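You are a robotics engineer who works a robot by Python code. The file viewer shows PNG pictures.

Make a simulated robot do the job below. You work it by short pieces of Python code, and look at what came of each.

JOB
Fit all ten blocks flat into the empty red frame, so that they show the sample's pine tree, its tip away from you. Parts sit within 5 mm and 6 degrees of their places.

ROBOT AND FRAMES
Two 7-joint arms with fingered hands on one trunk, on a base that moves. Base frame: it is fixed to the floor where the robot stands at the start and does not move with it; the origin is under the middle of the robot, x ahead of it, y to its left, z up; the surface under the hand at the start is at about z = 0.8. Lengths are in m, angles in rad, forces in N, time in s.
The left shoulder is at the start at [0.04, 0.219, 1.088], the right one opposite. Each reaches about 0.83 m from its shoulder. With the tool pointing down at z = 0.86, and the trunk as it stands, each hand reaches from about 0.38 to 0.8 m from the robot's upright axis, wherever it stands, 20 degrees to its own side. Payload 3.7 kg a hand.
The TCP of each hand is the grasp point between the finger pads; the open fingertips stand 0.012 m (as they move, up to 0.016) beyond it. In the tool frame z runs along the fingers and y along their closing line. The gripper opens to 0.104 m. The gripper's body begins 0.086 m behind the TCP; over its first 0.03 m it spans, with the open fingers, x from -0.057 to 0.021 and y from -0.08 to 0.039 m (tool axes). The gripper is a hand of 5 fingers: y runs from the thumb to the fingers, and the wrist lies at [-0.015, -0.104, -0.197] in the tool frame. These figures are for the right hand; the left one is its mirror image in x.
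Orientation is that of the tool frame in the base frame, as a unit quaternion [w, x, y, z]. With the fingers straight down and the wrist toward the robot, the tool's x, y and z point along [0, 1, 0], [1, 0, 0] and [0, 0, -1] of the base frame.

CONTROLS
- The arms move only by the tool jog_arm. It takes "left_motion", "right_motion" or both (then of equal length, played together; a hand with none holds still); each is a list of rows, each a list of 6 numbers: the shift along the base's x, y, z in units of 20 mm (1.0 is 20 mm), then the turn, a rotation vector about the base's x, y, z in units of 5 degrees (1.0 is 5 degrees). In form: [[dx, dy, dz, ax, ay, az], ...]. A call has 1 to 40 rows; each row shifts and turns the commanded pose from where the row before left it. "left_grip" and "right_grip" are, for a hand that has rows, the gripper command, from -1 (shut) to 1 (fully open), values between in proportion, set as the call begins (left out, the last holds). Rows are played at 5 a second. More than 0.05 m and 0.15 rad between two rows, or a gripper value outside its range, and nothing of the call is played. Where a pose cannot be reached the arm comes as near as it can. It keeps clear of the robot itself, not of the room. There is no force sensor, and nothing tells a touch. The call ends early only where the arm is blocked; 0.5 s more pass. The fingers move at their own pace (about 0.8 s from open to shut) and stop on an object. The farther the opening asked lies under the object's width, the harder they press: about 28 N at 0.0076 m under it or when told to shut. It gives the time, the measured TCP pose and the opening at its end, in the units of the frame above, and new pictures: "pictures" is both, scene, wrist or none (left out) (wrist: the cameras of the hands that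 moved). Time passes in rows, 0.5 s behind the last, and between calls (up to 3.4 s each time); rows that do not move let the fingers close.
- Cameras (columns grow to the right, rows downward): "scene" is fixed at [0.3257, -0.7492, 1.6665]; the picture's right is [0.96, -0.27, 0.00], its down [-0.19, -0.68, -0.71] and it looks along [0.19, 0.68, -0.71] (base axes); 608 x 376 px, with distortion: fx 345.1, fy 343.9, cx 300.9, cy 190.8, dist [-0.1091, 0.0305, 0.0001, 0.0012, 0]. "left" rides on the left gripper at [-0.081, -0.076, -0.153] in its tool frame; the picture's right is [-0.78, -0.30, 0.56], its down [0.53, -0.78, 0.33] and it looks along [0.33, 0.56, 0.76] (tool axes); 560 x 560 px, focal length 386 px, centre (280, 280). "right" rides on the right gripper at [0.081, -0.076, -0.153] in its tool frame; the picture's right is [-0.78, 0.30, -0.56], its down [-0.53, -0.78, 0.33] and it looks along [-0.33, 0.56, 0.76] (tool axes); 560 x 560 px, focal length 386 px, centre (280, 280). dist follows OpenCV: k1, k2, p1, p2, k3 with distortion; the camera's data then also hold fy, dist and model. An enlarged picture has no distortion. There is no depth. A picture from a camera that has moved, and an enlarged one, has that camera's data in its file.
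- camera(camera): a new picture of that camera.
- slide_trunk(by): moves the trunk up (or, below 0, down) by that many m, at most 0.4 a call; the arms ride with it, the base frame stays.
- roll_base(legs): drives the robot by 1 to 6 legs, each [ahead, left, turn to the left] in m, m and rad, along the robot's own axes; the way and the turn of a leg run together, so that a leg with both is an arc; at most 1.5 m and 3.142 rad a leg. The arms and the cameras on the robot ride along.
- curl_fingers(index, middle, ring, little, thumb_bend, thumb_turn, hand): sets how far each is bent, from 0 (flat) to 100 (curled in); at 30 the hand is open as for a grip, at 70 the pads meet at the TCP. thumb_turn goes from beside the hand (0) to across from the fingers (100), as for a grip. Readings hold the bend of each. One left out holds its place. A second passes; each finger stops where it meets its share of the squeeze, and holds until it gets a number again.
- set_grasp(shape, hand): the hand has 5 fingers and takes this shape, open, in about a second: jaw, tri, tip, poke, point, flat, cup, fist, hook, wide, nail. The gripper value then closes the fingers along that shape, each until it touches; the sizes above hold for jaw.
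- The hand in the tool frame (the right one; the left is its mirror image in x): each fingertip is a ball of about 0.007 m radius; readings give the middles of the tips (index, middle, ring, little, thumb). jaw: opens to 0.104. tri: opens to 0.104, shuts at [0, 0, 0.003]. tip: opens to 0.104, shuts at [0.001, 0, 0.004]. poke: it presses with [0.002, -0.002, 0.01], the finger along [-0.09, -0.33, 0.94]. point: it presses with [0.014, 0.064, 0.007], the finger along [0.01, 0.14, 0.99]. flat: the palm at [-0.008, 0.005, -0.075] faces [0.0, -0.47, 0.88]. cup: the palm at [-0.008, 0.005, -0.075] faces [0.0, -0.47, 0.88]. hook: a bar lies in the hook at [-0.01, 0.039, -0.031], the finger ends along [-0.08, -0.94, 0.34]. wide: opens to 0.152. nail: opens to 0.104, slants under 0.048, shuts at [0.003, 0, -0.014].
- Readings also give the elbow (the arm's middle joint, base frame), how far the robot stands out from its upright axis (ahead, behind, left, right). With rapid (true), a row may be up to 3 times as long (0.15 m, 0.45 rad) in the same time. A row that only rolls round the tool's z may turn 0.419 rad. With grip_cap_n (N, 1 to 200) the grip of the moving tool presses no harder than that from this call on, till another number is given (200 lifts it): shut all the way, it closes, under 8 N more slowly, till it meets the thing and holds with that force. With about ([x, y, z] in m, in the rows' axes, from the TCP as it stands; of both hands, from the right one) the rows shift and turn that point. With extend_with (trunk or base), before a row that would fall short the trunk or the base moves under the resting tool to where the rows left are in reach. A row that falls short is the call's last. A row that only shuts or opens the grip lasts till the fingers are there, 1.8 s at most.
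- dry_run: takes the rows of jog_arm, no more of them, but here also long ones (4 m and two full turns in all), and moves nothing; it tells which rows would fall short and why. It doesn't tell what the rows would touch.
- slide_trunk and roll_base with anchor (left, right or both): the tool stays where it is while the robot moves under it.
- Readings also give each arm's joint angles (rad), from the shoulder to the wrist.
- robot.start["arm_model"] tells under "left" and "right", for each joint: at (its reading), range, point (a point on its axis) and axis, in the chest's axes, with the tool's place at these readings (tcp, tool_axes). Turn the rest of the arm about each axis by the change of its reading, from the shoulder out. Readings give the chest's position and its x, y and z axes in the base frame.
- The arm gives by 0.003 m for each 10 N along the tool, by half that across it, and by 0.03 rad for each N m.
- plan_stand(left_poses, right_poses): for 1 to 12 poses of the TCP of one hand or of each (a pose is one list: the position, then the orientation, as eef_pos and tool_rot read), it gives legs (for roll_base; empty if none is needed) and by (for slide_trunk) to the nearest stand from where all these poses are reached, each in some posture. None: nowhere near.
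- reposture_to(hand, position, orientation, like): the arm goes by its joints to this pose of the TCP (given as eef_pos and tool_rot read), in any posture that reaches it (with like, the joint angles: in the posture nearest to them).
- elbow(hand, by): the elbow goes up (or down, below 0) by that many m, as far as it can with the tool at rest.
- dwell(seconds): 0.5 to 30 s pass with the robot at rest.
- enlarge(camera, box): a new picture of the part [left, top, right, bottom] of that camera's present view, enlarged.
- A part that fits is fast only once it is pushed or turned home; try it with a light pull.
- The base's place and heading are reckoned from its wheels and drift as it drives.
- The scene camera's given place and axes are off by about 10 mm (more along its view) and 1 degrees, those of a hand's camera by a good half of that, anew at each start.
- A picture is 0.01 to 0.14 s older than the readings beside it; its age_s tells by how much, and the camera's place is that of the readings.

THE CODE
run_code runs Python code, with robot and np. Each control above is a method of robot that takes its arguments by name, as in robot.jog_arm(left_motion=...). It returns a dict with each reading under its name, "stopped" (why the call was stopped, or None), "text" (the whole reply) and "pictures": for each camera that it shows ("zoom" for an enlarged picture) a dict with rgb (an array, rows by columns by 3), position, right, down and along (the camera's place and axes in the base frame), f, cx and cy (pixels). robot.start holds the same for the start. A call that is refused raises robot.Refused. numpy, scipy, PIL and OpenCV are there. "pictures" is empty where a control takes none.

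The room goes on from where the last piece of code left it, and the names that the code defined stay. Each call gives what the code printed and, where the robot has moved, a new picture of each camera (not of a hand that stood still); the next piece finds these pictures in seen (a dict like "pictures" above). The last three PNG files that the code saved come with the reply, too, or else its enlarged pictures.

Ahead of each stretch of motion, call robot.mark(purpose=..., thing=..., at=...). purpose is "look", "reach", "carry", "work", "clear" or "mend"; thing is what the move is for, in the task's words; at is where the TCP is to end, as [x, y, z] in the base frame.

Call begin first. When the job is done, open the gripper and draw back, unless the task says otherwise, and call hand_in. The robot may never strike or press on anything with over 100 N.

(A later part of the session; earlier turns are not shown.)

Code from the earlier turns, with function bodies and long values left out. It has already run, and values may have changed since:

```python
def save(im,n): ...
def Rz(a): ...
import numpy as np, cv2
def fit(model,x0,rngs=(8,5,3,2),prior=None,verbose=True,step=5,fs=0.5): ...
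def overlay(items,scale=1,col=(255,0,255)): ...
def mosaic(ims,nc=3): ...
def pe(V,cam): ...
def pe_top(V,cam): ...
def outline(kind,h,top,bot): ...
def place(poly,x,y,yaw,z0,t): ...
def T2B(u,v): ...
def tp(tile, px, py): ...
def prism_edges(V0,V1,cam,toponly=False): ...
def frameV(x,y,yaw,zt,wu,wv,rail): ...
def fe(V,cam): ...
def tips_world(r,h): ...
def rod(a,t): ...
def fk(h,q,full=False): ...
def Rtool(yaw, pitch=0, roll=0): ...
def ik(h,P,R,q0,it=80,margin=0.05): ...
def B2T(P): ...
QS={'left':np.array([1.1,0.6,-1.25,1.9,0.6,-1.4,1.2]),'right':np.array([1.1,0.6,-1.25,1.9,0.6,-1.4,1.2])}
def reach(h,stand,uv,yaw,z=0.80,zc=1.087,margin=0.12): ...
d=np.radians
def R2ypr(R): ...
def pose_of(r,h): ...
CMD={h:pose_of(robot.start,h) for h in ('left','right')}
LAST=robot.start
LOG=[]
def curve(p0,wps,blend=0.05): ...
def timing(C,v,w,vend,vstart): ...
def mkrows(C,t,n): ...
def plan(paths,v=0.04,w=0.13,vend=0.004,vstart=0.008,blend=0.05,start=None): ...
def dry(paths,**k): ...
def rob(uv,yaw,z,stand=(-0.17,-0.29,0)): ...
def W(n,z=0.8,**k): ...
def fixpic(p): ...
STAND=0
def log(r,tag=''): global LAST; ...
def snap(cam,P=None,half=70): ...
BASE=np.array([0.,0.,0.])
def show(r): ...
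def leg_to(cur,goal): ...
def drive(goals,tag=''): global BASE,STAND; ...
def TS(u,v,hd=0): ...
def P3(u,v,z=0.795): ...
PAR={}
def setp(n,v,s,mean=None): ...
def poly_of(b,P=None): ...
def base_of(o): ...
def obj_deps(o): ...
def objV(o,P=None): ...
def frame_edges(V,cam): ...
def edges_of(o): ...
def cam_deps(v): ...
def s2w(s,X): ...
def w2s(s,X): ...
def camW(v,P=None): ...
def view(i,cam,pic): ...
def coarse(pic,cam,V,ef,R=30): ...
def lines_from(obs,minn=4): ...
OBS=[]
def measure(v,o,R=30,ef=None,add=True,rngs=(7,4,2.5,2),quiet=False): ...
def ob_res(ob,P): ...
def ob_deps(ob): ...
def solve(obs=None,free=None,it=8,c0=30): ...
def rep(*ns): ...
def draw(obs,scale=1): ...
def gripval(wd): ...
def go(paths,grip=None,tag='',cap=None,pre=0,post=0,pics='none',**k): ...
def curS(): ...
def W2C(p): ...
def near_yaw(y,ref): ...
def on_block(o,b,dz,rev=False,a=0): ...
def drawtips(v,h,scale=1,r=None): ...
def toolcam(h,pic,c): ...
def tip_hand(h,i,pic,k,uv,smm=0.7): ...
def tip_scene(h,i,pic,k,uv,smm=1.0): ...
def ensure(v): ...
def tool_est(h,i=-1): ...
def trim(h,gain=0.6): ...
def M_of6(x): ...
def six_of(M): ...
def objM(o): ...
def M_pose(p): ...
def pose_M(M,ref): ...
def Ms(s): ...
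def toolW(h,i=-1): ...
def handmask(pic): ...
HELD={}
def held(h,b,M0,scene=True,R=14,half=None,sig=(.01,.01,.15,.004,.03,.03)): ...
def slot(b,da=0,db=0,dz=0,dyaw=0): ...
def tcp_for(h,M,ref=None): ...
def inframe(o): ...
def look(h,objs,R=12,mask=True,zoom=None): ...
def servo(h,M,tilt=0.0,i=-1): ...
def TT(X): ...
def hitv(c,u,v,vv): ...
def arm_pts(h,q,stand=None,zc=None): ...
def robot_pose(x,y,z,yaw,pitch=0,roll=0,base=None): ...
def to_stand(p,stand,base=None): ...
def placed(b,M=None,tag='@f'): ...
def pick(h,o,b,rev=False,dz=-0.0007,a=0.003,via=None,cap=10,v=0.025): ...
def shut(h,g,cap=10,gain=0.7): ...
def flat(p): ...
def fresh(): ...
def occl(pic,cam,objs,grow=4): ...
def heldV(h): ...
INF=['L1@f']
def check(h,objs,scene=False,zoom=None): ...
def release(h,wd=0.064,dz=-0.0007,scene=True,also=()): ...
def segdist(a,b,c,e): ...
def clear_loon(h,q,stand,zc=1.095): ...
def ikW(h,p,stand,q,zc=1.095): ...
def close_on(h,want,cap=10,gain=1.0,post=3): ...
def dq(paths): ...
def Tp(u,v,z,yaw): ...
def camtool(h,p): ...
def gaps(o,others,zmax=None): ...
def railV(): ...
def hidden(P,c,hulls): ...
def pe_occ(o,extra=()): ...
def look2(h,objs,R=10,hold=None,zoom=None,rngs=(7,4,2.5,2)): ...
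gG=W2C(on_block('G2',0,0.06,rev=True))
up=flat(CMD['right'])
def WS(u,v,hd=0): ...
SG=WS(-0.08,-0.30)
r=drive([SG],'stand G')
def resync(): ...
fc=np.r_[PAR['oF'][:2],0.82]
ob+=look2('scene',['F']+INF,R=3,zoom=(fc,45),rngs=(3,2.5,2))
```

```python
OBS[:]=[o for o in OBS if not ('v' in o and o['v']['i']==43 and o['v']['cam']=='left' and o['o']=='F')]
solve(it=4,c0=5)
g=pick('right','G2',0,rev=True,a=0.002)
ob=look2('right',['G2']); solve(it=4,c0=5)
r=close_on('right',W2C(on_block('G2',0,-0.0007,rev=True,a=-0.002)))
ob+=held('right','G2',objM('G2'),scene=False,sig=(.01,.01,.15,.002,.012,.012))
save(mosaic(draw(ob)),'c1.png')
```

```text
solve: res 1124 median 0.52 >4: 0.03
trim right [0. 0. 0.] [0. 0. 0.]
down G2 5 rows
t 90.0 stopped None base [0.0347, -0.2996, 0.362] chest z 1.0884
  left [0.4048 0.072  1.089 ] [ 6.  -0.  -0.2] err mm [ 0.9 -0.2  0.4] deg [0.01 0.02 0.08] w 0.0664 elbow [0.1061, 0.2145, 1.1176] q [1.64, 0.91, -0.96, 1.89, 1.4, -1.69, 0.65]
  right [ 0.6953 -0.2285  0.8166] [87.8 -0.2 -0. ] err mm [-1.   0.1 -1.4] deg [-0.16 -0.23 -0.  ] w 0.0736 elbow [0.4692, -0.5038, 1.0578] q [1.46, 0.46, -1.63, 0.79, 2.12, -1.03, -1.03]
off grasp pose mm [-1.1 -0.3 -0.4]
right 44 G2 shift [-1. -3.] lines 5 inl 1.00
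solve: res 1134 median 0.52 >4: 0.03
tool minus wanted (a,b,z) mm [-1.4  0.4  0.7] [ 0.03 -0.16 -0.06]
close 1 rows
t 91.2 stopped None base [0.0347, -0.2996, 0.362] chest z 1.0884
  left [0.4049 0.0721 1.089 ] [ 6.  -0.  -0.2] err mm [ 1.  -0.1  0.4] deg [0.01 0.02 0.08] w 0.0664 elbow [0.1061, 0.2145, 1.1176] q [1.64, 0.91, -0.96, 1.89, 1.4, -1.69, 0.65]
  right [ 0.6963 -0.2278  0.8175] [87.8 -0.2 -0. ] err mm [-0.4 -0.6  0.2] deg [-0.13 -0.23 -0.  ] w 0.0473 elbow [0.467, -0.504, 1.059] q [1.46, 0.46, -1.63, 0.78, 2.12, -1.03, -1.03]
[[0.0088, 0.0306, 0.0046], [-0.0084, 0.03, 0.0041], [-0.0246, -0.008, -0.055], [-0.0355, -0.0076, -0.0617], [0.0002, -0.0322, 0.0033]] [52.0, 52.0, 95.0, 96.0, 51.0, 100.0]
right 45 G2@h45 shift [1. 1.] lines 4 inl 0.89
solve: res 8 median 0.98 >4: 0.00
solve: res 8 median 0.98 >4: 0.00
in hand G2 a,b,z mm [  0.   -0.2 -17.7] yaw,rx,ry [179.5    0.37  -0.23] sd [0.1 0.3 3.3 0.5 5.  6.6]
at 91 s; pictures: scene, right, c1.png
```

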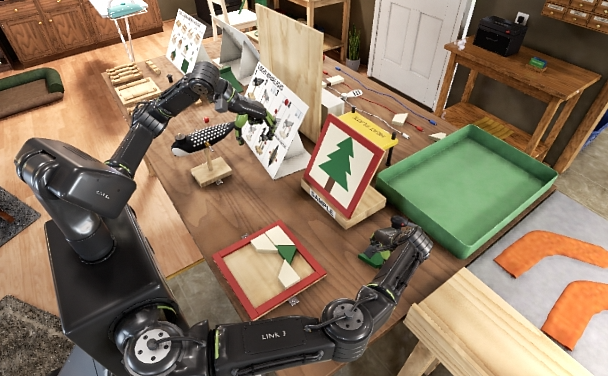

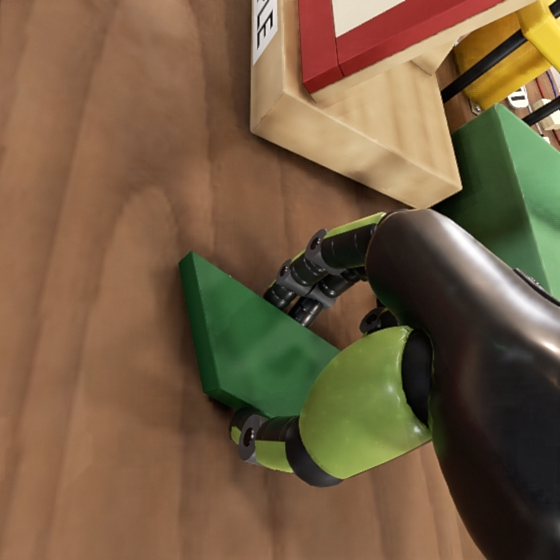

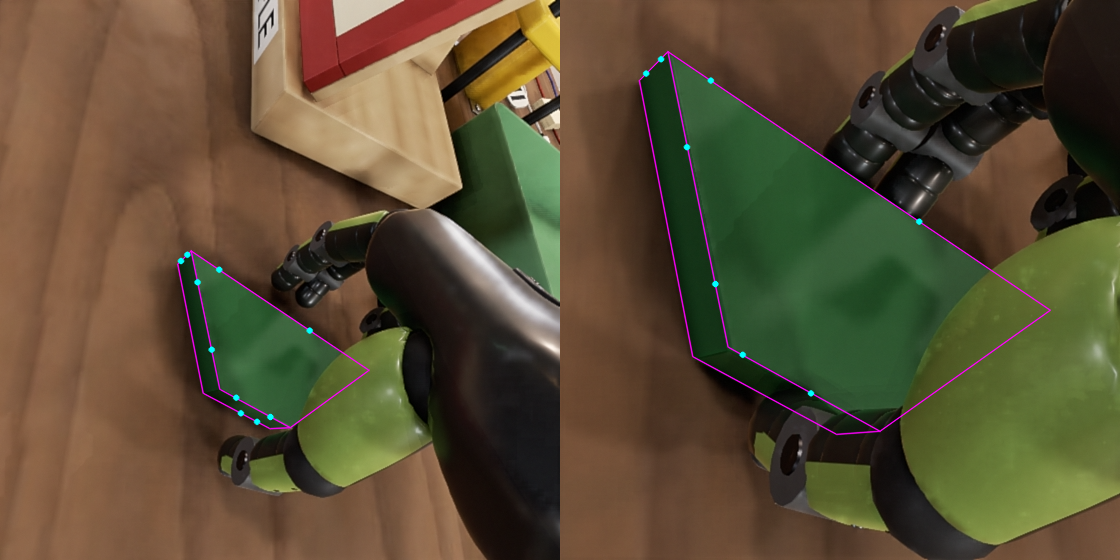

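```python
def handmask(pic):
    im=cv2.blur(pic['rgb'],(3,3)).astype(int); R,G,B=im[...,0],im[...,1],im[...,2]
    lime=(G>R+8)&(R>B+25)&(G>B+45)
    dark=(im.max(-1)<95)&(im.max(-1)-im.min(-1)<22)&~((G>R+4)&(G>B+3))&~((R>G+8)&(G>B+3))
    m=cv2.morphologyEx((lime|dark).astype(np.uint8),cv2.MORPH_OPEN,np.ones((5,5),np.uint8))
    m=cv2.morphologyEx(m,cv2.MORPH_CLOSE,np.ones((7,7),np.uint8))
    pic['mask']=cv2.dilate(m,np.ones((7,7),np.uint8))>0; return pic
SIG0=(.01,.01,.15,.0003,.008,.008)
ob=held('right','G2',objM('G2'),scene=False,sig=SIG0)
g=flat(tcp_for('right',slot('G2',-0.010,-0.001,0.025),ref=d(200))); ab=g.copy(); ab[2]=0.875
up=flat(CMD['right']); up[2]=0.872
paths={'right':[up,ab,g]}
rr=dry(paths,blend=0.03)
if 'every row' in rr['text']:
    robot.mark(purpose='carry',thing='green trapezoid for the middle tier',at=[float(g[0]),float(g[1]),0.838])
    r=go(paths,tag='carry G2',blend=0.03)
```

```text
right 45 G2@h45 shift [1. 0.] lines 5 inl 0.90
solve: res 10 median 0.94 >4: 0.00
solve: res 10 median 0.94 >4: 0.00
in hand G2 a,b,z mm [ -0.4  -0.1 -16.9] yaw,rx,ry [179.2    0.93  -0.73] sd [0.1 0.2 2.2 0.2 3.2 3.3]
21 rows: every row is in reach
right fingertips at the last pose, as now bent (base frame): [[0.361, -0.182, 0.847], [0.355, -0.165, 0.847], [0.383, -0.137, 0.906], [0.38, -0.126, 0.913], [0.416, -0.151, 0.848]]
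carry G2 21 rows
t 95.8 stopped None base [0.0347, -0.2996, 0.362] chest z 1.0908
  left [0.4048 0.0725 1.0889] [ 6.  -0.  -0.2] err mm [0.9 0.3 0.3] deg [0.01 0.02 0.08] w 0.0664 elbow [0.108, 0.2184, 1.1172] q [1.64, 0.91, -0.96, 1.89, 1.4, -1.69, 0.65]
  right [ 0.3851 -0.1619  0.8502] [-1.585e+02 -1.000e-01  1.000e-01] err mm [-0.7  1.2 -1.4] deg [-0.16 -0.06  0.09] w 0.0422 elbow [0.4572, -0.4044, 1.0701] q [1.51, 0.14, -1.62, 1.36, 2.13, -1.73, -1.91]
at 96 s; pictures: scene, right, 239_zoom.png
```

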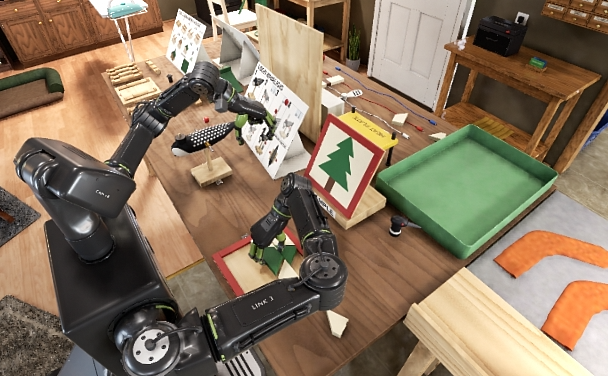

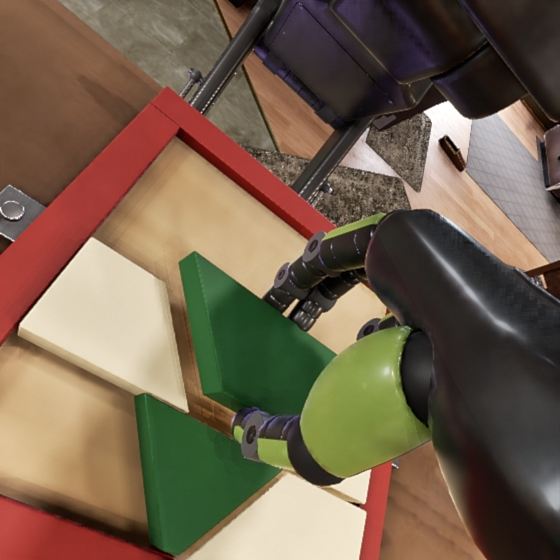

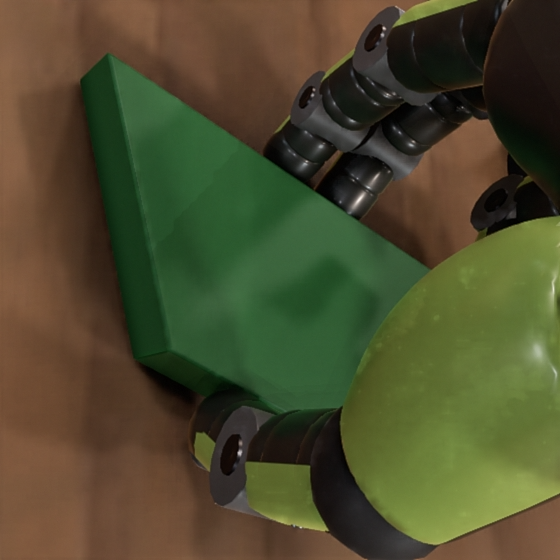

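```python
def check(h,objs,scene=False,zoom=None,sig=(.003,.003,.03,.0006,.012,.012)):
    ob=look2(h,objs,hold=h,zoom=zoom,R=6); solve(it=4,c0=6)
    ob+=held(h,HELD[h][0],toolW(h)@HELD[h][1],scene=scene,sig=sig,R=5)
    inframe(HELD[h][2]); print('tool err',((tool_est(h)-CMD[h])*1000).round(1))
    save(mosaic(draw(ob,1.3)),'c1.png'); return ob
fresh()
ob=check('right',['F','T@f','R2@f'])
gaps(HELD['right'][2],INF)
for da in (-0.003,-0.002,-0.001):
    setp('oG2@x',six_of(slot('G2',da,-0.001))[:3],1); gaps('G2@x',INF)
```

```text
right 47 F shift [3. 2.] lines 5 inl 0.99
right 47 T@f shift [3. 3.] lines 4 inl 0.89
right 47 R2@f shift [2. 2.] lines 5 inl 0.99
solve: res 1180 median 0.52 >4: 0.03
right 47 G2@h47 shift [1. 0.] lines 6 inl 0.97
solve: res 12 median 0.88 >4: 0.08
solve: res 12 median 0.88 >4: 0.08
in hand G2 a,b,z mm [ -1.9   0.2 -16.3] yaw,rx,ry [179.11  -2.63  -2.58] sd [0.1 0.1 2.2 0.2 3.5 2.4]
G2@h47 off centred place: da -8.9 db -1.0 dz 24.7 mm, yaw -0.16, tilt -2.68 -2.49
tool err [-0.4  1.2 -0.6 -3.3  1.2  0.2]
gaps G2@h47 {'L2@f': 3.7, 'T@f': 8.7, 'R2@f': 4.1}
gaps G2@x {'L2@f': 0.0, 'T@f': 2.6, 'R2@f': 0.3}
gaps G2@x {'L1@f': 19.9, 'L2@f': -0.6, 'T@f': 1.6, 'R2@f': -0.3}
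gaps G2@x {'L1@f': 19.3, 'L2@f': -1.2, 'T@f': 0.6, 'R2@f': -0.9}
at 96 s; pictures: c1.png
```

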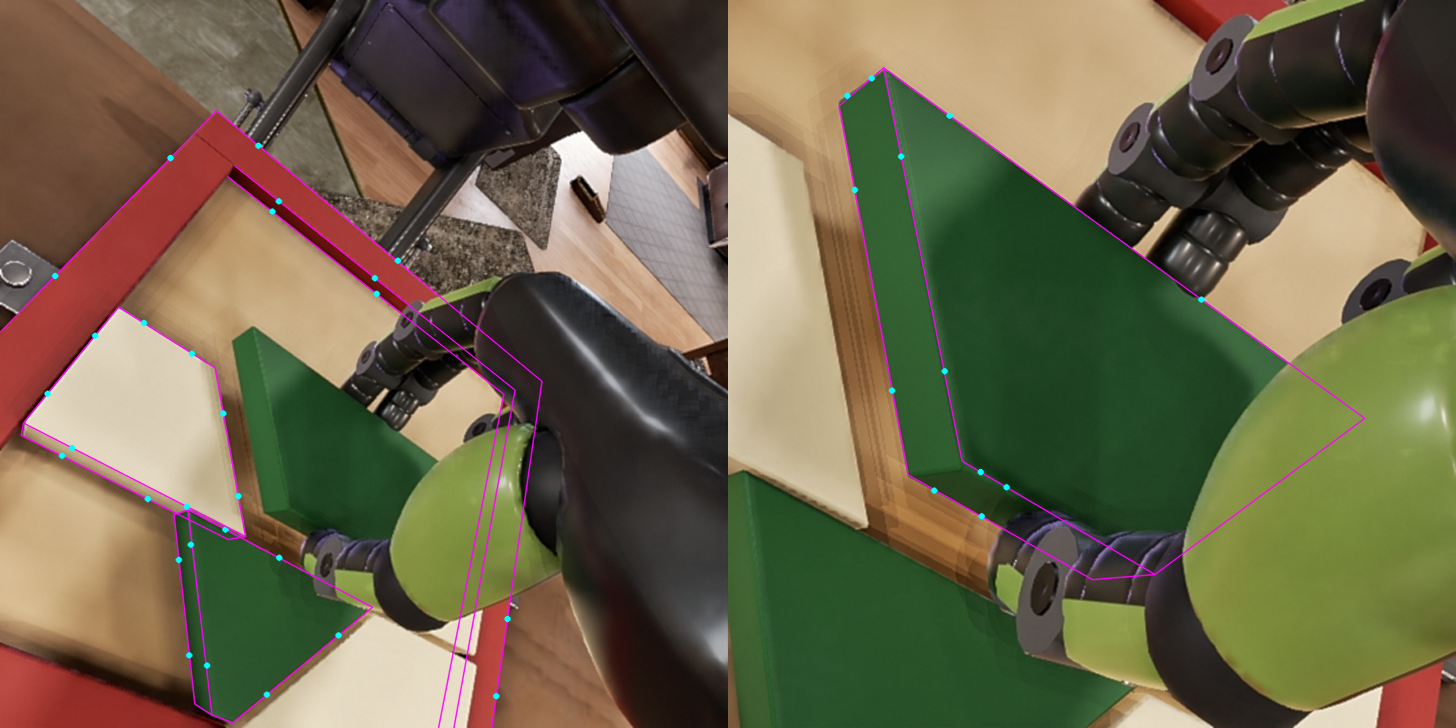

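```python
_measure0=measure
def measure(v,o,**k):
    ob=_measure0(v,o,**k)
    if ob and base_of(o)!='F':
        V=objV(o); n=len(V)//2; E=pe(V,camW(v)); cam=camW(v)
        mmpx=cam['f']/((V.mean(0)-cam['position'])@cam['along'])/1000
        L=[]
        for a,b,pts,s in ob['L']:
            inner=(a>=n and b>=n and (a-n,b-n) in E)
            L.append((a,b,pts,float(np.hypot(s,(0.5 if inner else 0.06)*mmpx))))
        ob['L'][:]=L
    return ob
M0=toolW('right')@np.linalg.inv(toolW('right',45))@objM('G2@h45')
ob=held('right','G2',M0,scene=False,sig=(.003,.003,.03,.0006,.012,.012),R=5); inframe(HELD['right'][2])
w1=servo('right',slot('G2',-0.008,-0.001,0.0128)); w2=servo('right',slot('G2',0.0,-0.0004,0.0122))
r=go({'right':[w1,w2]},tag='lower G2',v=0.007,vend=0.002,vstart=0.004,blend=0.002,post=1)
ob=look2('right',['F'],hold='right',R=6); solve(it=4,c0=6)
ob+=held('right','G2',toolW('right')@HELD['right'][1],scene=False,sig=(.003,.003,.03,.0004,.008,.008),R=4); inframe(HELD['right'][2])
save(mosaic(draw(ob,1.3)),'c1.png')
```

```text
right 47 G2@h47 shift [0. 0.] lines 6 inl 0.97
solve: res 12 median 0.91 >4: 0.08
solve: res 12 median 0.91 >4: 0.08
in hand G2 a,b,z mm [ -1.6   0.1 -16.7] yaw,rx,ry [179.04  -2.4   -1.55] sd [0.1 0.1 4.9 0.3 7.9 7.6]
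G2@h47 off centred place: da -9.2 db -1.0 dz 24.3 mm, yaw -0.23, tilt -2.45 -1.46
lower G2 4 rows
t 97.0 stopped None base [0.0347, -0.2996, 0.362] chest z 1.0938
  left [0.4042 0.0723 1.0893] [ 6.  -0.  -0.2] err mm [0.3 0.1 0.7] deg [0.01 0.02 0.08] w 0.0664 elbow [0.1027, 0.2116, 1.1167] q [1.63, 0.92, -0.96, 1.89, 1.39, -1.69, 0.65]
  right [ 0.3924 -0.1578  0.8394] [-1.582e+02  2.000e-01  1.000e-01] err mm [-1.8  1.5 -0.1] deg [-0.14  0.19  0.13] w 0.0429 elbow [0.4551, -0.3988, 1.0661] q [1.49, 0.12, -1.64, 1.3, 2.11, -1.73, -1.96]
right 48 F shift [0. 2.] lines 6 inl 0.97
solve: res 1216 median 0.52 >4: 0.03
right 48 G2@h48 shift [ 0. -2.] lines 6 inl 0.86
solve: res 12 median 0.31 >4: 0.00
solve: res 12 median 0.31 >4: 0.00
in hand G2 a,b,z mm [ -1.4   0.7 -16.8] yaw,rx,ry [178.83  -3.14  -1.96] sd [0.1 0.1 4.4 0.3 6.3 6.1]
G2@h48 off centred place: da 0.7 db -1.2 dz 12.9 mm, yaw 0.05, tilt -3.24 -1.77
at 97 s; pictures: scene, right, c1.png
```

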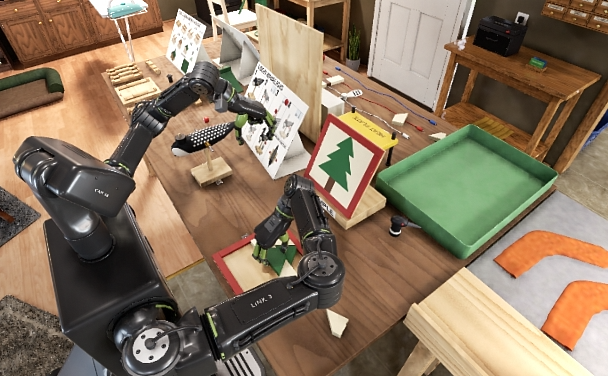

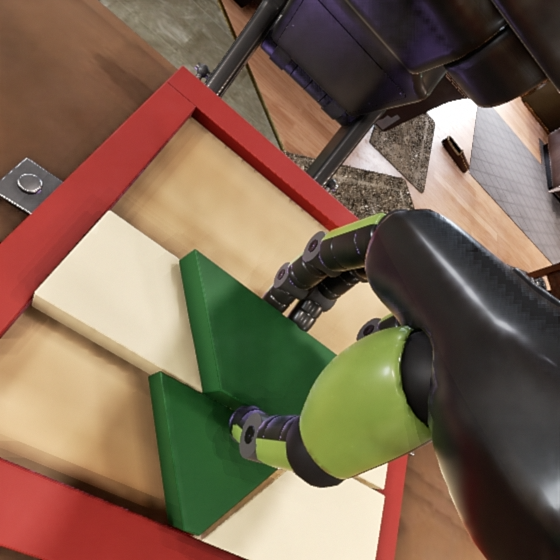

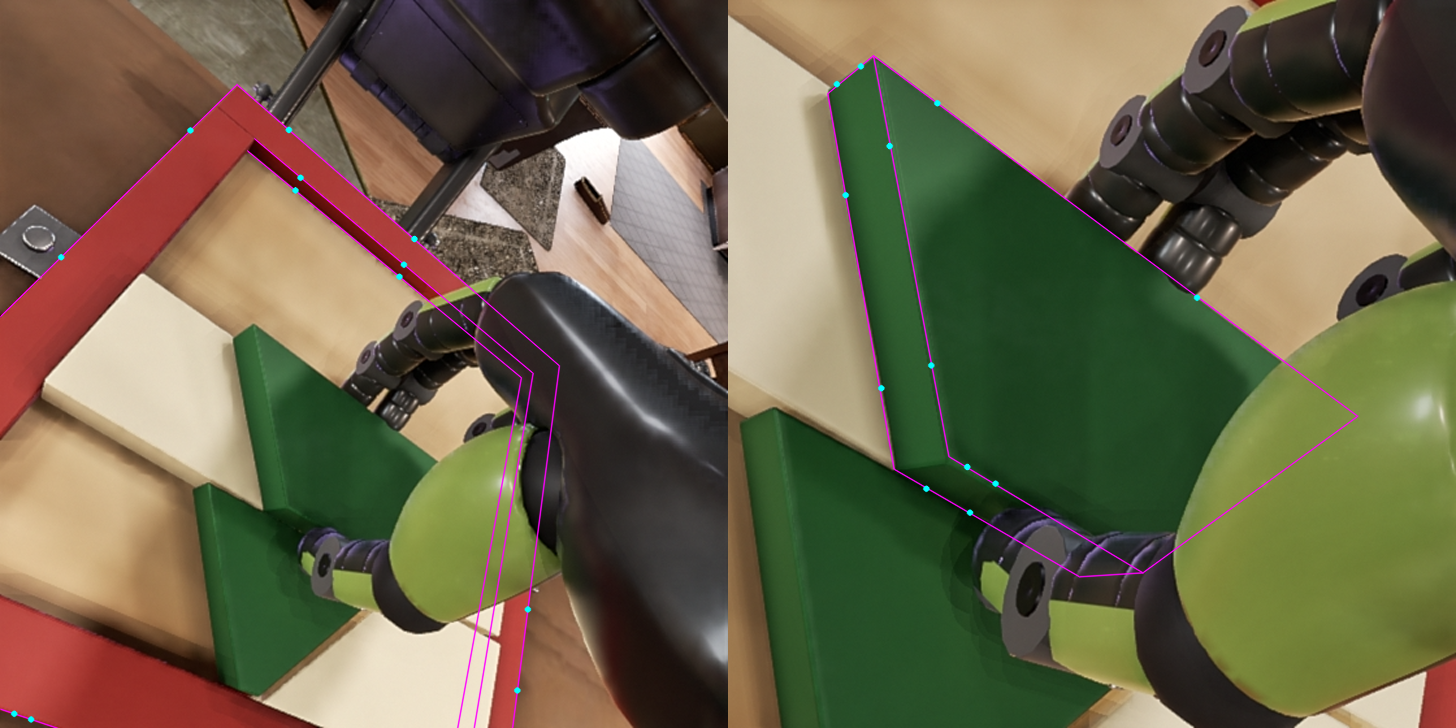

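```python
VER=[0]
def renew(names):
    """blocks may have been pushed: give them new pose variables"""
    VER[0]+=1
    for i,o in enumerate(INF):
        if base_of(o) in names:
            n='%s@f%d'%(base_of(o),VER[0]); setp('o'+n,PAR['o'+o],[.004,.004,.05]); INF[i]=n
def IN(b): return [o for o in INF if base_of(o)==b][0]
robot.mark(purpose='clear',thing='green trapezoid in the middle tier',at=[float(x) for x in CMD['right'][:3]+[0,0,0.05]])
c=CMD['right'].copy(); c[2]-=0.0005
r=go({'right':[c]},grip={'right':0.068},post=1,tag='release G2'); HELD.pop('right')
renew(['L1','L2','T','R2']); INF.append(placed('G2',slot('G2',0,-0.0005)))
save(cv2.resize(snap('right')['rgb'],None,fx=2,fy=2,interpolation=cv2.INTER_CUBIC),'c1.png')
```

```text
release G2 1 rows
t 98.5 stopped None base [0.0347, -0.2996, 0.362] chest z 1.0938
  left [0.4042 0.0722 1.0893] [ 6.  -0.  -0.2] err mm [0.3 0.  0.7] deg [0.01 0.02 0.08] w 0.0664 elbow [0.1027, 0.2116, 1.1167] q [1.63, 0.92, -0.96, 1.89, 1.39, -1.69, 0.65]
  right [ 0.3922 -0.1578  0.8395] [-158.2    0.2   -0. ] err mm [-2.   1.5  0.5] deg [-0.14  0.16 -0.03] w 0.0686 elbow [0.4544, -0.3983, 1.0676] q [1.49, 0.12, -1.64, 1.3, 2.11, -1.73, -1.96]
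at 99 s; pictures: scene, right, c1.png
```

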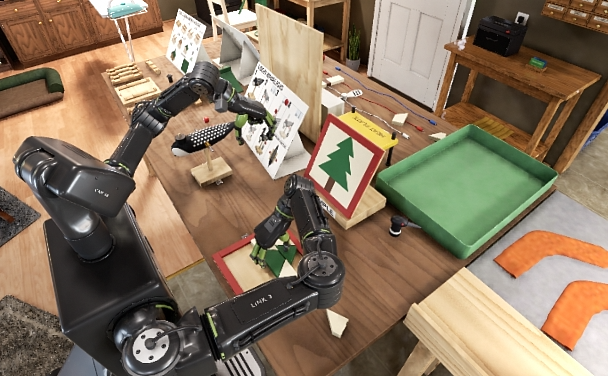

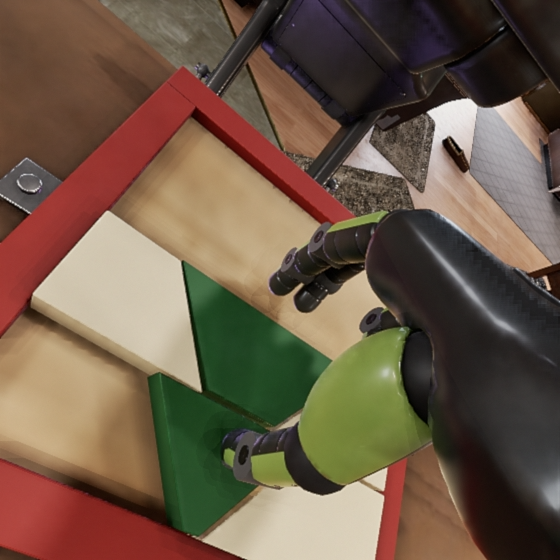

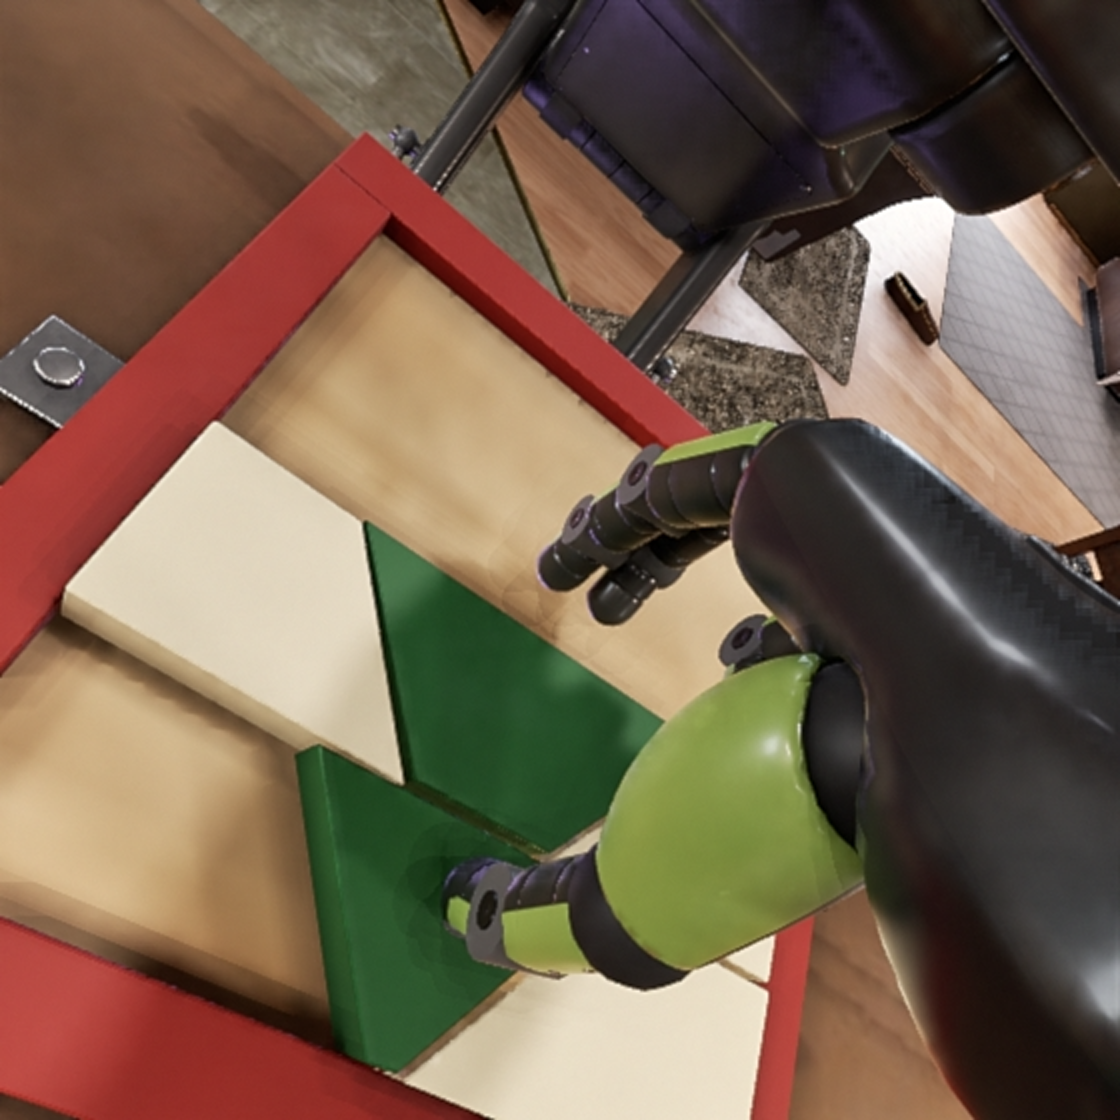

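```python
tasks2=[('G3p','left',(0.318,0.412),-82,0.817),('G3s','left',(0.239,-0.294),-180,0.826),('R3p','right',(0.349,-0.556),26,0.817),('R3s','right',(0.239,-0.377),0,0.826)]
def reach2(h,stand,uv,yaw,z,zc=1.09):
    best=None
    for seed in (QS[h],np.array([1.5,0.6,-1.55,1.5,2.0,-1.6,-1.0]),np.array([0.9,1.4,-1.0,2.0,1.4,-1.0,0.1])):
        su,sv,sh=stand; P=Rz(-sh)@np.array([uv[0]-su,uv[1]-sv,0])+[0,0,z-zc]; y=yaw-sh; q=seed; n=max(1,int(abs(y)/0.7))
        for k in range(1,n+1): q,e,pts=ik(h,P,Rtool(y*k/n),q,30,0.1)
        if e<1e-3: return True,q
    return False,q
for sh in (0,10,-10):
  for su in (-0.06,-0.10,-0.14):
    for sv in (-0.14,-0.18,-0.22):
        print(sh,su,sv,'no:',[n for n,h,uv,y,z in tasks2 if not reach2(h,(su,sv,d(sh)),uv,d(y),z)[0]])
```

```text
0 -0.06 -0.14 no: ['R3s']
0 -0.06 -0.18 no: ['R3s']
0 -0.06 -0.22 no: ['G3p', 'R3s']
0 -0.1 -0.14 no: ['G3s', 'R3s']
0 -0.1 -0.18 no: ['G3p', 'R3s']
0 -0.1 -0.22 no: ['G3p', 'R3s']
0 -0.14 -0.14 no: ['G3s', 'R3s']
0 -0.14 -0.18 no: ['G3p', 'R3s']
0 -0.14 -0.22 no: ['G3p', 'R3s']
10 -0.06 -0.14 no: ['G3s', 'R3s']
10 -0.06 -0.18 no: ['G3s', 'R3s']
10 -0.06 -0.22 no: ['G3p', 'R3s']
10 -0.1 -0.14 no: ['G3s', 'R3s']
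10 -0.1 -0.18 no: ['G3p', 'G3s', 'R3s']
10 -0.1 -0.22 no: ['G3p', 'R3s']
10 -0.14 -0.14 no: ['G3p', 'G3s', 'R3s']
10 -0.14 -0.18 no: ['G3p', 'G3s', 'R3s']
10 -0.14 -0.22 no: ['G3p', 'G3s', 'R3s']
-10 -0.06 -0.14 no: ['R3s']
-10 -0.06 -0.18 no: ['R3s']
-10 -0.06 -0.22 no: ['G3p', 'R3s']
-10 -0.1 -0.14 no: ['R3s']
-10 -0.1 -0.18 no: ['R3s']
-10 -0.1 -0.22 no: ['G3p', 'R3s']
-10 -0.14 -0.14 no: []
-10 -0.14 -0.18 no: ['G3p']
-10 -0.14 -0.22 no: ['G3p']
at 99 s; pictures: none, as the robot has not moved
```

```python
def sim_path(h,wps,stand_true,q0,zc=1.09,start=None,base=None):
    """follow a path given in the odometry frame for the present base; clearances as if the base stood at stand_true"""
    base=BASE if base is None else base
    C=curve(CMD[h] if start is None else start,wps)[::8]; q=np.array(q0); out=[]
    for p in C:
        q,e,_=ikW(h,p,base,q,zc); out.append(clear_loon(h,q,stand_true,zc)[0]+[e])
    return np.array(out),q
for su,sv,sh in [(-0.06,-0.16,-5),(-0.05,-0.15,0),(-0.05,-0.13,-5)]:
    Sx=WS(su,sv,sh); f=lambda *a: to_stand(W2C(Tp(*a)),Sx)
    wp=[f(0.33,0.39,1.10,-60),f(0.318,0.412,0.95,-82),f(0.318,0.412,0.817,-82)]
    wp2=[f(0.318,0.412,0.95,-82),f(0.32,0.38,1.10,-90),f(0.30,0.0,1.10,-140),f(0.239,-0.294,0.9,-180),f(0.239,-0.294,0.826,-180)]
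    print(su,sv,sh,dq({'left':wp+wp[-1:]}),'|',dq({'left':wp[:2]+wp2+wp2[-1:],'right':[CMD['right']+[0,0,0.06,0,0,0],robot_pose(0.42,-0.38,1.09,90)]}))
    o,q=sim_path('left',wp+wp2,TS(su,sv,sh),LAST['left_joint angles']); print(o.min(0),o[:,-1].max(),q.round(2))
```

```text
-0.06 -0.16 -5 every row is in reach left  | left hand would fall short: row 17, 18 (row 17: joint 3, 6 at its end (1 is at the shoulder); short by 0.01 m and 0.017 rad; the last pose is in reach with the trunk moved by 0.1 m; with extend_with the robot looks for a place from which the rows are in reach) left 
[4.70000000e-02 6.20000000e-02 3.60000000e-02 1.81000000e-01
 1.13638009e-06] 0.03416347484195991 [ 1.8  -0.19 -2.09  1.33  2.64 -1.27 -1.96]
-0.05 -0.15 0 every row is in reach left  | left hand would fall short: row 18 (row 18: joint 3, 6 at its end (1 is at the shoulder); short by 0.02 m and 0.035 rad; the last pose is in reach with the trunk moved by 0.05 m; with extend_with the robot looks for a place from which the rows are in reach) left 
[7.5000000e-02 8.6000000e-02 3.6000000e-02 1.8300000e-01 5.6295089e-07] 0.012422608668142942 [ 1.77 -0.31 -2.05  1.23  2.62 -1.33 -1.96]
-0.05 -0.13 -5 every row is in reach left  | left hand would fall short: row 17, 18 (row 17: joint 3, 6 at its end (1 is at the shoulder); short by 0.013 m and 0.017 rad; the last pose is in reach with the trunk moved by 0.1 m; with extend_with the robot looks for a place from which the rows are in reach) left 
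[5.5000000e-02 7.9000000e-02 3.6000000e-02 1.8300000e-01 9.4093217e-07] 0.02379667490733869 [ 1.77 -0.27 -2.06  1.23  2.63 -1.3  -1.92]
at 99 s; pictures: scene
```

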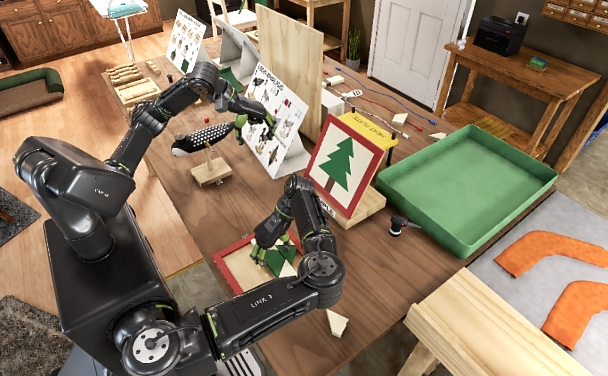

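```python
for su,sv,sh in [(-0.06,-0.16,-5),(-0.05,-0.15,0),(-0.05,-0.165,-3)]:
    Sx=WS(su,sv,sh); f=lambda *a: to_stand(W2C(Tp(*a)),Sx)
    wp=[f(0.33,0.39,1.10,-60),f(0.318,0.412,0.95,-82),f(0.318,0.412,0.817,-82)]
    wp2=[f(0.318,0.412,0.95,-82),f(0.32,0.38,1.095,-82),f(0.31,0.0,1.095,-90),f(0.27,-0.2,0.94,-125),f(0.239,-0.294,0.87,-180),f(0.239,-0.294,0.826,-180)]
    print(su,sv,sh,dq({'left':wp+wp[-1:]}),'|',dq({'left':wp[:1]+wp2[1:]+wp2[-1:],'right':[CMD['right']+[0,0,0.06,0,0,0],robot_pose(0.42,-0.38,1.09,90)]}))
    o,q=sim_path('left',wp+wp2,TS(su,sv,sh),LAST['left_joint angles']); print(o.min(0).round(3),o[:,-1].max().round(4),q.round(2))
```

```text
-0.06 -0.16 -5 every row is in reach left  | left hand would fall short: row 14 (row 14: joint 3, 6 at its end (1 is at the shoulder); short by 0.006 m and 0.052 rad; the last pose is in reach with the trunk moved by 0.1 m; with extend_with the robot looks for a place from which the rows are in reach) left 
[0.047 0.062 0.035 0.181 0.   ] 0.0132 [ 1.74 -0.16 -2.01  1.33  2.54 -1.31 -1.89]
-0.05 -0.15 0 every row is in reach left  | every row is in reach left 
[0.075 0.086 0.035 0.182 0.   ] 0.0002 [ 1.69 -0.28 -1.94  1.23  2.48 -1.38 -1.88]
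-0.05 -0.165 -3 every row is in reach left  | every row is in reach left 
[0.05  0.065 0.035 0.182 0.   ] 0.0096 [ 1.75 -0.19 -2.01  1.35  2.54 -1.3  -1.89]
at 99 s; pictures: scene
```

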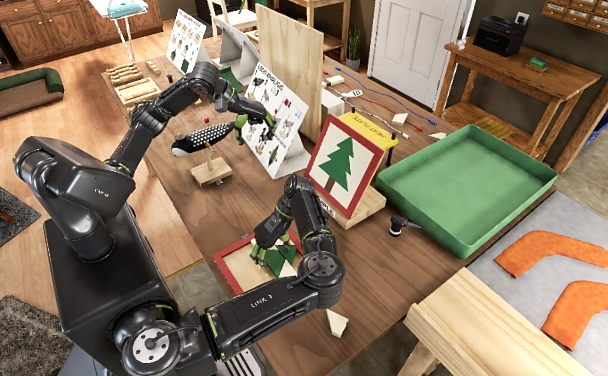

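```python
SH=WS(-0.05,-0.15,0); f=lambda *a: to_stand(W2C(Tp(*a)),SH)
trim('right'); up=flat(CMD['right']); up[2]+=0.07
rpark=robot_pose(0.44,-0.33,1.09,10); rmid=robot_pose(0.40,-0.2,0.99,100)
gG3=on_block('G3',0,0.06,rev=True)
robot.mark(purpose='reach',thing='wide green trapezoid for the lowest tier',at=[float(gG3[0]),float(gG3[1]),0.818])
paths={'right':[up,rmid,rpark],'left':[f(0.325,0.40,1.10,-75)]}
rr=dry(paths)
if 'every row' in rr['text']:
    r=go(paths,grip={'left':0.074},tag='hands for G3')
    print(clear_loon('left',r['left_joint angles'],TS(-0.05,-0.15)))
    r=drive([SH],'stand H'); print(r['chest axes'][2])
```

```text
trim right [-0.9  1.6  0.2] [-0.07  0.16  0.04]
28 rows: every row is in reach
left fingertips at the last pose, as now bent (base frame): [[0.206, 0.311, 1.097], [0.221, 0.322, 1.097], [0.207, 0.369, 1.156], [0.216, 0.377, 1.163], [0.166, 0.382, 1.098]]
right fingertips at the last pose, as now bent (base frame): [[0.595, -0.423, 1.086], [0.604, -0.439, 1.086], [0.571, -0.477, 1.146], [0.576, -0.487, 1.152], [0.528, -0.473, 1.087]]
hands for G3 28 rows
t 105.2 stopped None base [0.0347, -0.2996, 0.362] chest z 1.0921
  left [0.1901 0.3477 1.1008] [-53.9   0.3  -0.2] err mm [-0.6 -0.1  0.8] deg [ 0.37  0.29 -0.22] w 0.0746 elbow [-0.0175, 0.2201, 1.1907] q [2.49, 1.19, -2.23, 0.78, 2.33, -2.01, -1.52]
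  right [ 0.5635 -0.4526  1.0901] [30.9 -0.  -0.2] err mm [ 0.3 -0.4  0.1] deg [ 0.18 -0.04 -0.16] w 0.0686 elbow [0.3393, -0.7397, 1.1525] q [2.18, 1.29, -1.61, 1.92, 1.63, -1.45, 0.48]
([np.float64(0.175), np.float64(0.229), np.float64(0.141), np.float64(0.311)], array([0.08, 0.36, 1.19]))
goal [ 0.009  -0.1521  0.3652]
t 107.2 stopped None base [0.0135, -0.1532, 0.365] chest z 1.0923
  left [0.1625 0.494  1.1002] [-53.9   0.1   0.2] err mm [-5.  -0.4  0.2] deg [0.2  0.07 0.22] w 0.0746 elbow [-0.0477, 0.3664, 1.1935] q [2.49, 1.19, -2.22, 0.78, 2.33, -2.01, -1.53]
  right [ 0.5386 -0.3037  1.0914] [31.  -0.  -0.2] err mm [-3.7  0.7  1.4] deg [ 0.11 -0.04 -0.16] w 0.0686 elbow [0.3165, -0.5917, 1.1549] q [2.18, 1.29, -1.61, 1.92, 1.63, -1.45, 0.48]
[0.0003, 0.0011, 1.0]
at 107 s; pictures: scene, right, left
```

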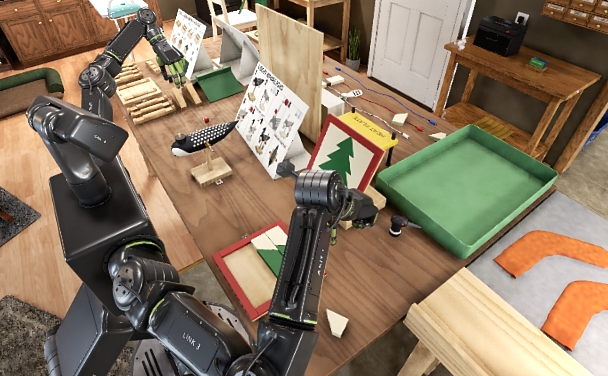

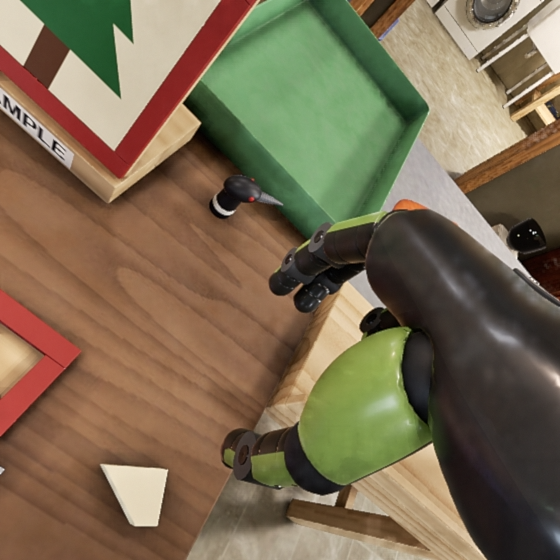

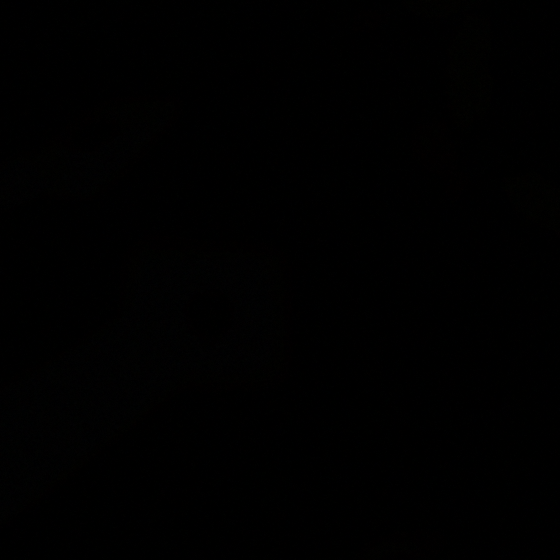

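```python
resync()
ob=look2('left',['G3'],R=20)
ob+=look2('scene',['F']+INF,R=3,zoom=(fc,45),rngs=(3,2.5,2))
solve(it=5,c0=10); rep('s%d'%STAND)
for k in INF: inframe(k)
save(mosaic(draw(ob,1.3)),'c1.png')
gG3=W2C(on_block('G3',0,0.055,rev=True)); gG3[3]=near_yaw(gG3[3],CMD['left'][3])
o,q=sim_path('left',[gG3,gG3-[0,0,0.056,0,0,0]],TS(-0.05,-0.15),LAST['left_joint angles']); print(o.min(0).round(3),o[:,-1].max(),q.round(2))
rr=dry({'left':[gG3,gG3-[0,0,0.056,0,0,0]]})
if 'every row' in rr['text'] and o[:,:4].min()>0.03:
    r=go({'left':[gG3]},tag='pre G3'); print(clear_loon('left',r['left_joint angles'],TS(-0.05,-0.15)))
```

```text
no edges G3
scene 52 F shift [0. 0.] lines 6 inl 0.99
scene 52 L1@f1 shift [0. 0.] lines 4 inl 1.00
scene 52 L2@f1 shift [ 1. -2.] lines 5 inl 0.93
scene 52 T@f1 shift [-2. -3.] lines 2 inl 1.00
no edges R2@f1
scene 52 G2@f shift [-3. -1.] lines 4 inl 1.00
solve: res 1270 median 0.52 >4: 0.03
s7 [ -2.2  -5.8 -16.1] +- [0.]
L1@f1 off centred place: da 1.9 db 0.7 dz 0.0 mm, yaw 0.18, tilt 0.00 0.00
L2@f1 off centred place: da 0.2 db -0.6 dz 0.0 mm, yaw 0.32, tilt 0.00 0.00
T@f1 off centred place: da 1.1 db 1.8 dz 0.0 mm, yaw 0.20, tilt 0.00 0.00
R2@f1 off centred place: da -1.1 db -0.1 dz 0.0 mm, yaw 0.28, tilt 0.00 0.00
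G2@f off centred place: da -1.6 db 1.5 dz 0.0 mm, yaw 0.41, tilt 0.00 0.00
[0.155 0.178 0.085 0.193 0.   ] 0.00022468212758120098 [ 1.99  1.32 -2.52  0.95  2.59 -1.48 -2.06]
11 rows: every row is in reach
left fingertips at the last pose, as now bent (base frame): [[0.166, 0.463, 0.814], [0.181, 0.471, 0.814], [0.171, 0.524, 0.873], [0.181, 0.53, 0.88], [0.13, 0.545, 0.815]]
pre G3 10 rows
t 109.7 stopped None base [0.0135, -0.1532, 0.365] chest z 1.0896
  left [0.1515 0.5051 0.8719] [-61.3  -0.1  -0.2] err mm [-0.5  0.7 -2. ] deg [-0.25 -0.06 -0.22] w 0.0746 elbow [-0.0717, 0.38, 1.1095] q [1.96, 1.39, -2.16, 0.98, 2.36, -1.65, -1.9]
  right [ 0.5385 -0.3039  1.0916] [31.  -0.  -0.2] err mm [-0.5  0.1  0.2] deg [ 0.03 -0.02 -0.  ] w 0.0686 elbow [0.317, -0.5928, 1.1512] q [2.19, 1.28, -1.61, 1.91, 1.63, -1.46, 0.48]
([np.float64(0.165), np.float64(0.199), np.float64(0.111), np.float64(0.204)], array([0.06, 0.38, 1.11]))
at 110 s; pictures: scene, left, c1.png
```

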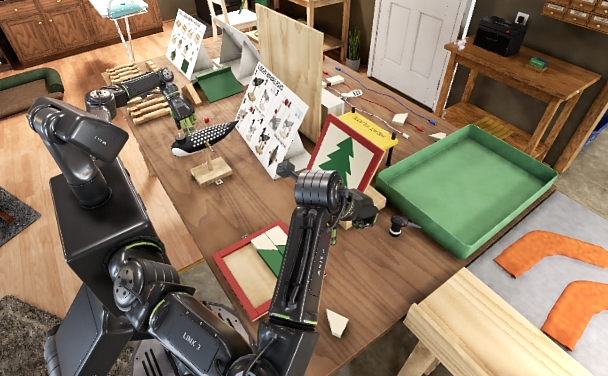

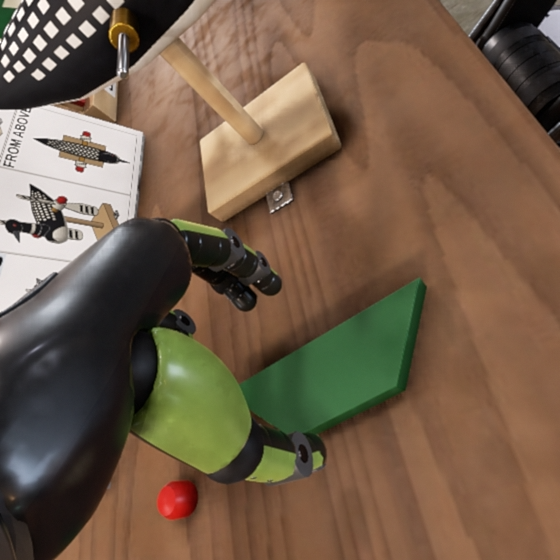

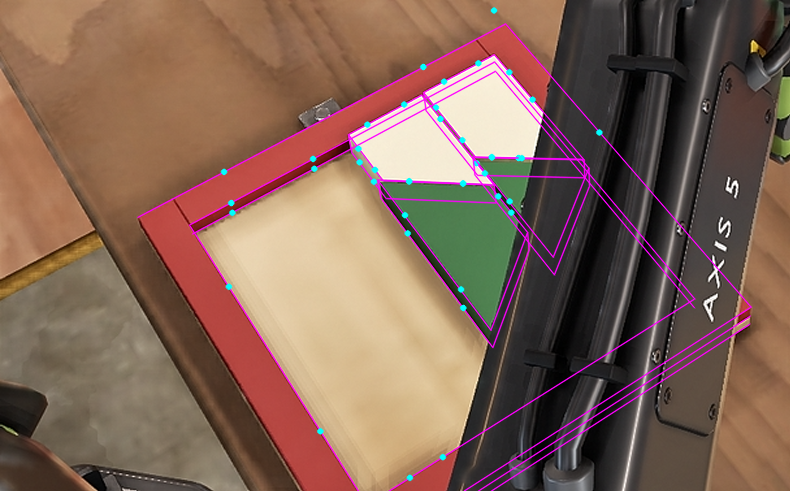

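```python
OBS[:]=[o for o in OBS if not ('v' in o and o['v']['i']==52)]
for b,(a_,b_) in dict(L1=(1.5,.6),L2=(0,-0.5),T=(.8,-0.5),R2=(-.8,-1),G2=(-0.8,-.3)).items(): setp('o'+IN(b),six_of(slot(b,a_/1000,b_/1000))[:3],[.004,.004,.05])
fresh()
ob=look2('left',['G3'],R=20); solve(it=5,c0=10); rep('s%d'%STAND)
g=pick('left','G3',0,rev=True,a=0.003)
ob+=look2('left',['G3']); solve(it=4,c0=5)
r=close_on('left',W2C(on_block('G3',0,-0.001,rev=True,a=-0.003)),cap=12)
ob+=held('left','G3',objM('G3'),scene=False,sig=SIG0)
save(mosaic(draw(ob)),'c1.png')
```

```text
left 54 G3 shift [1. 1.] lines 6 inl 0.99
solve: res 1240 median 0.52 >4: 0.03
s7 [ -2.2  -6.  -17.2] +- [2.  1.1 3.7]
trim left [-0.6  0.5 -1.6] [-0.23 -0.04 -0.19]
down G3 5 rows
t 111.5 stopped None base [0.0135, -0.1532, 0.365] chest z 1.0897
  left [0.1528 0.5018 0.8214] [-60.9  -0.    0. ] err mm [-0.1 -0.3  3.2] deg [ 0.06 -0.    0.  ] w 0.0746 elbow [-0.0639, 0.3791, 1.0962] q [1.79, 1.37, -2.17, 0.97, 2.44, -1.52, -1.99]
  right [ 0.5387 -0.3041  1.0913] [31.  -0.  -0.2] err mm [-0.3 -0.1 -0.1] deg [ 0.03 -0.02 -0.  ] w 0.0686 elbow [0.317, -0.5928, 1.1512] q [2.19, 1.28, -1.61, 1.91, 1.63, -1.46, 0.48]
off grasp pose mm [-0.1 -0.6  2.5]
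left 55 G3 shift [ 1. -1.] lines 5 inl 1.00
solve: res 1250 median 0.51 >4: 0.03
tool minus wanted (a,b,z) mm [ 0.6 -0.2  2.4] [-0.06  0.05  0.09]
close 1 rows
t 112.8 stopped None base [0.0135, -0.1532, 0.365] chest z 1.0897
  left [0.1532 0.503  0.8184] [-60.9  -0.    0. ] err mm [0.4 0.3 2.6] deg [-0. -0.  0.] w 0.0477 elbow [-0.0616, 0.3804, 1.0951] q [1.78, 1.37, -2.17, 0.96, 2.45, -1.52, -2.0]
  right [ 0.5387 -0.304   1.0913] [31.  -0.  -0.2] err mm [-0.3 -0.  -0.1] deg [ 0.03 -0.02 -0.  ] w 0.0686 elbow [0.317, -0.5928, 1.1512] q [2.19, 1.28, -1.61, 1.91, 1.63, -1.46, 0.48]
[[-0.0086, 0.03, 0.0041], [0.0095, 0.0288, 0.0041], [0.0248, -0.0076, -0.0552], [0.0371, -0.0079, -0.0622], [-0.0002, -0.0328, 0.0023]] [52.0, 53.0, 95.0, 97.0, 50.0, 100.0]
left 56 G3@h56 shift [ 2. -6.] lines 6 inl 0.96
solve: res 12 median 0.54 >4: 0.00
solve: res 12 median 0.54 >4: 0.00
in hand G3 a,b,z mm [ -1.7  -0.3 -16.5] yaw,rx,ry [-179.57   -0.39   -0.2 ] sd [0.1 0.1 3.4 0.2 5.3 6.2]
at 113 s; pictures: scene, left, c1.png
```

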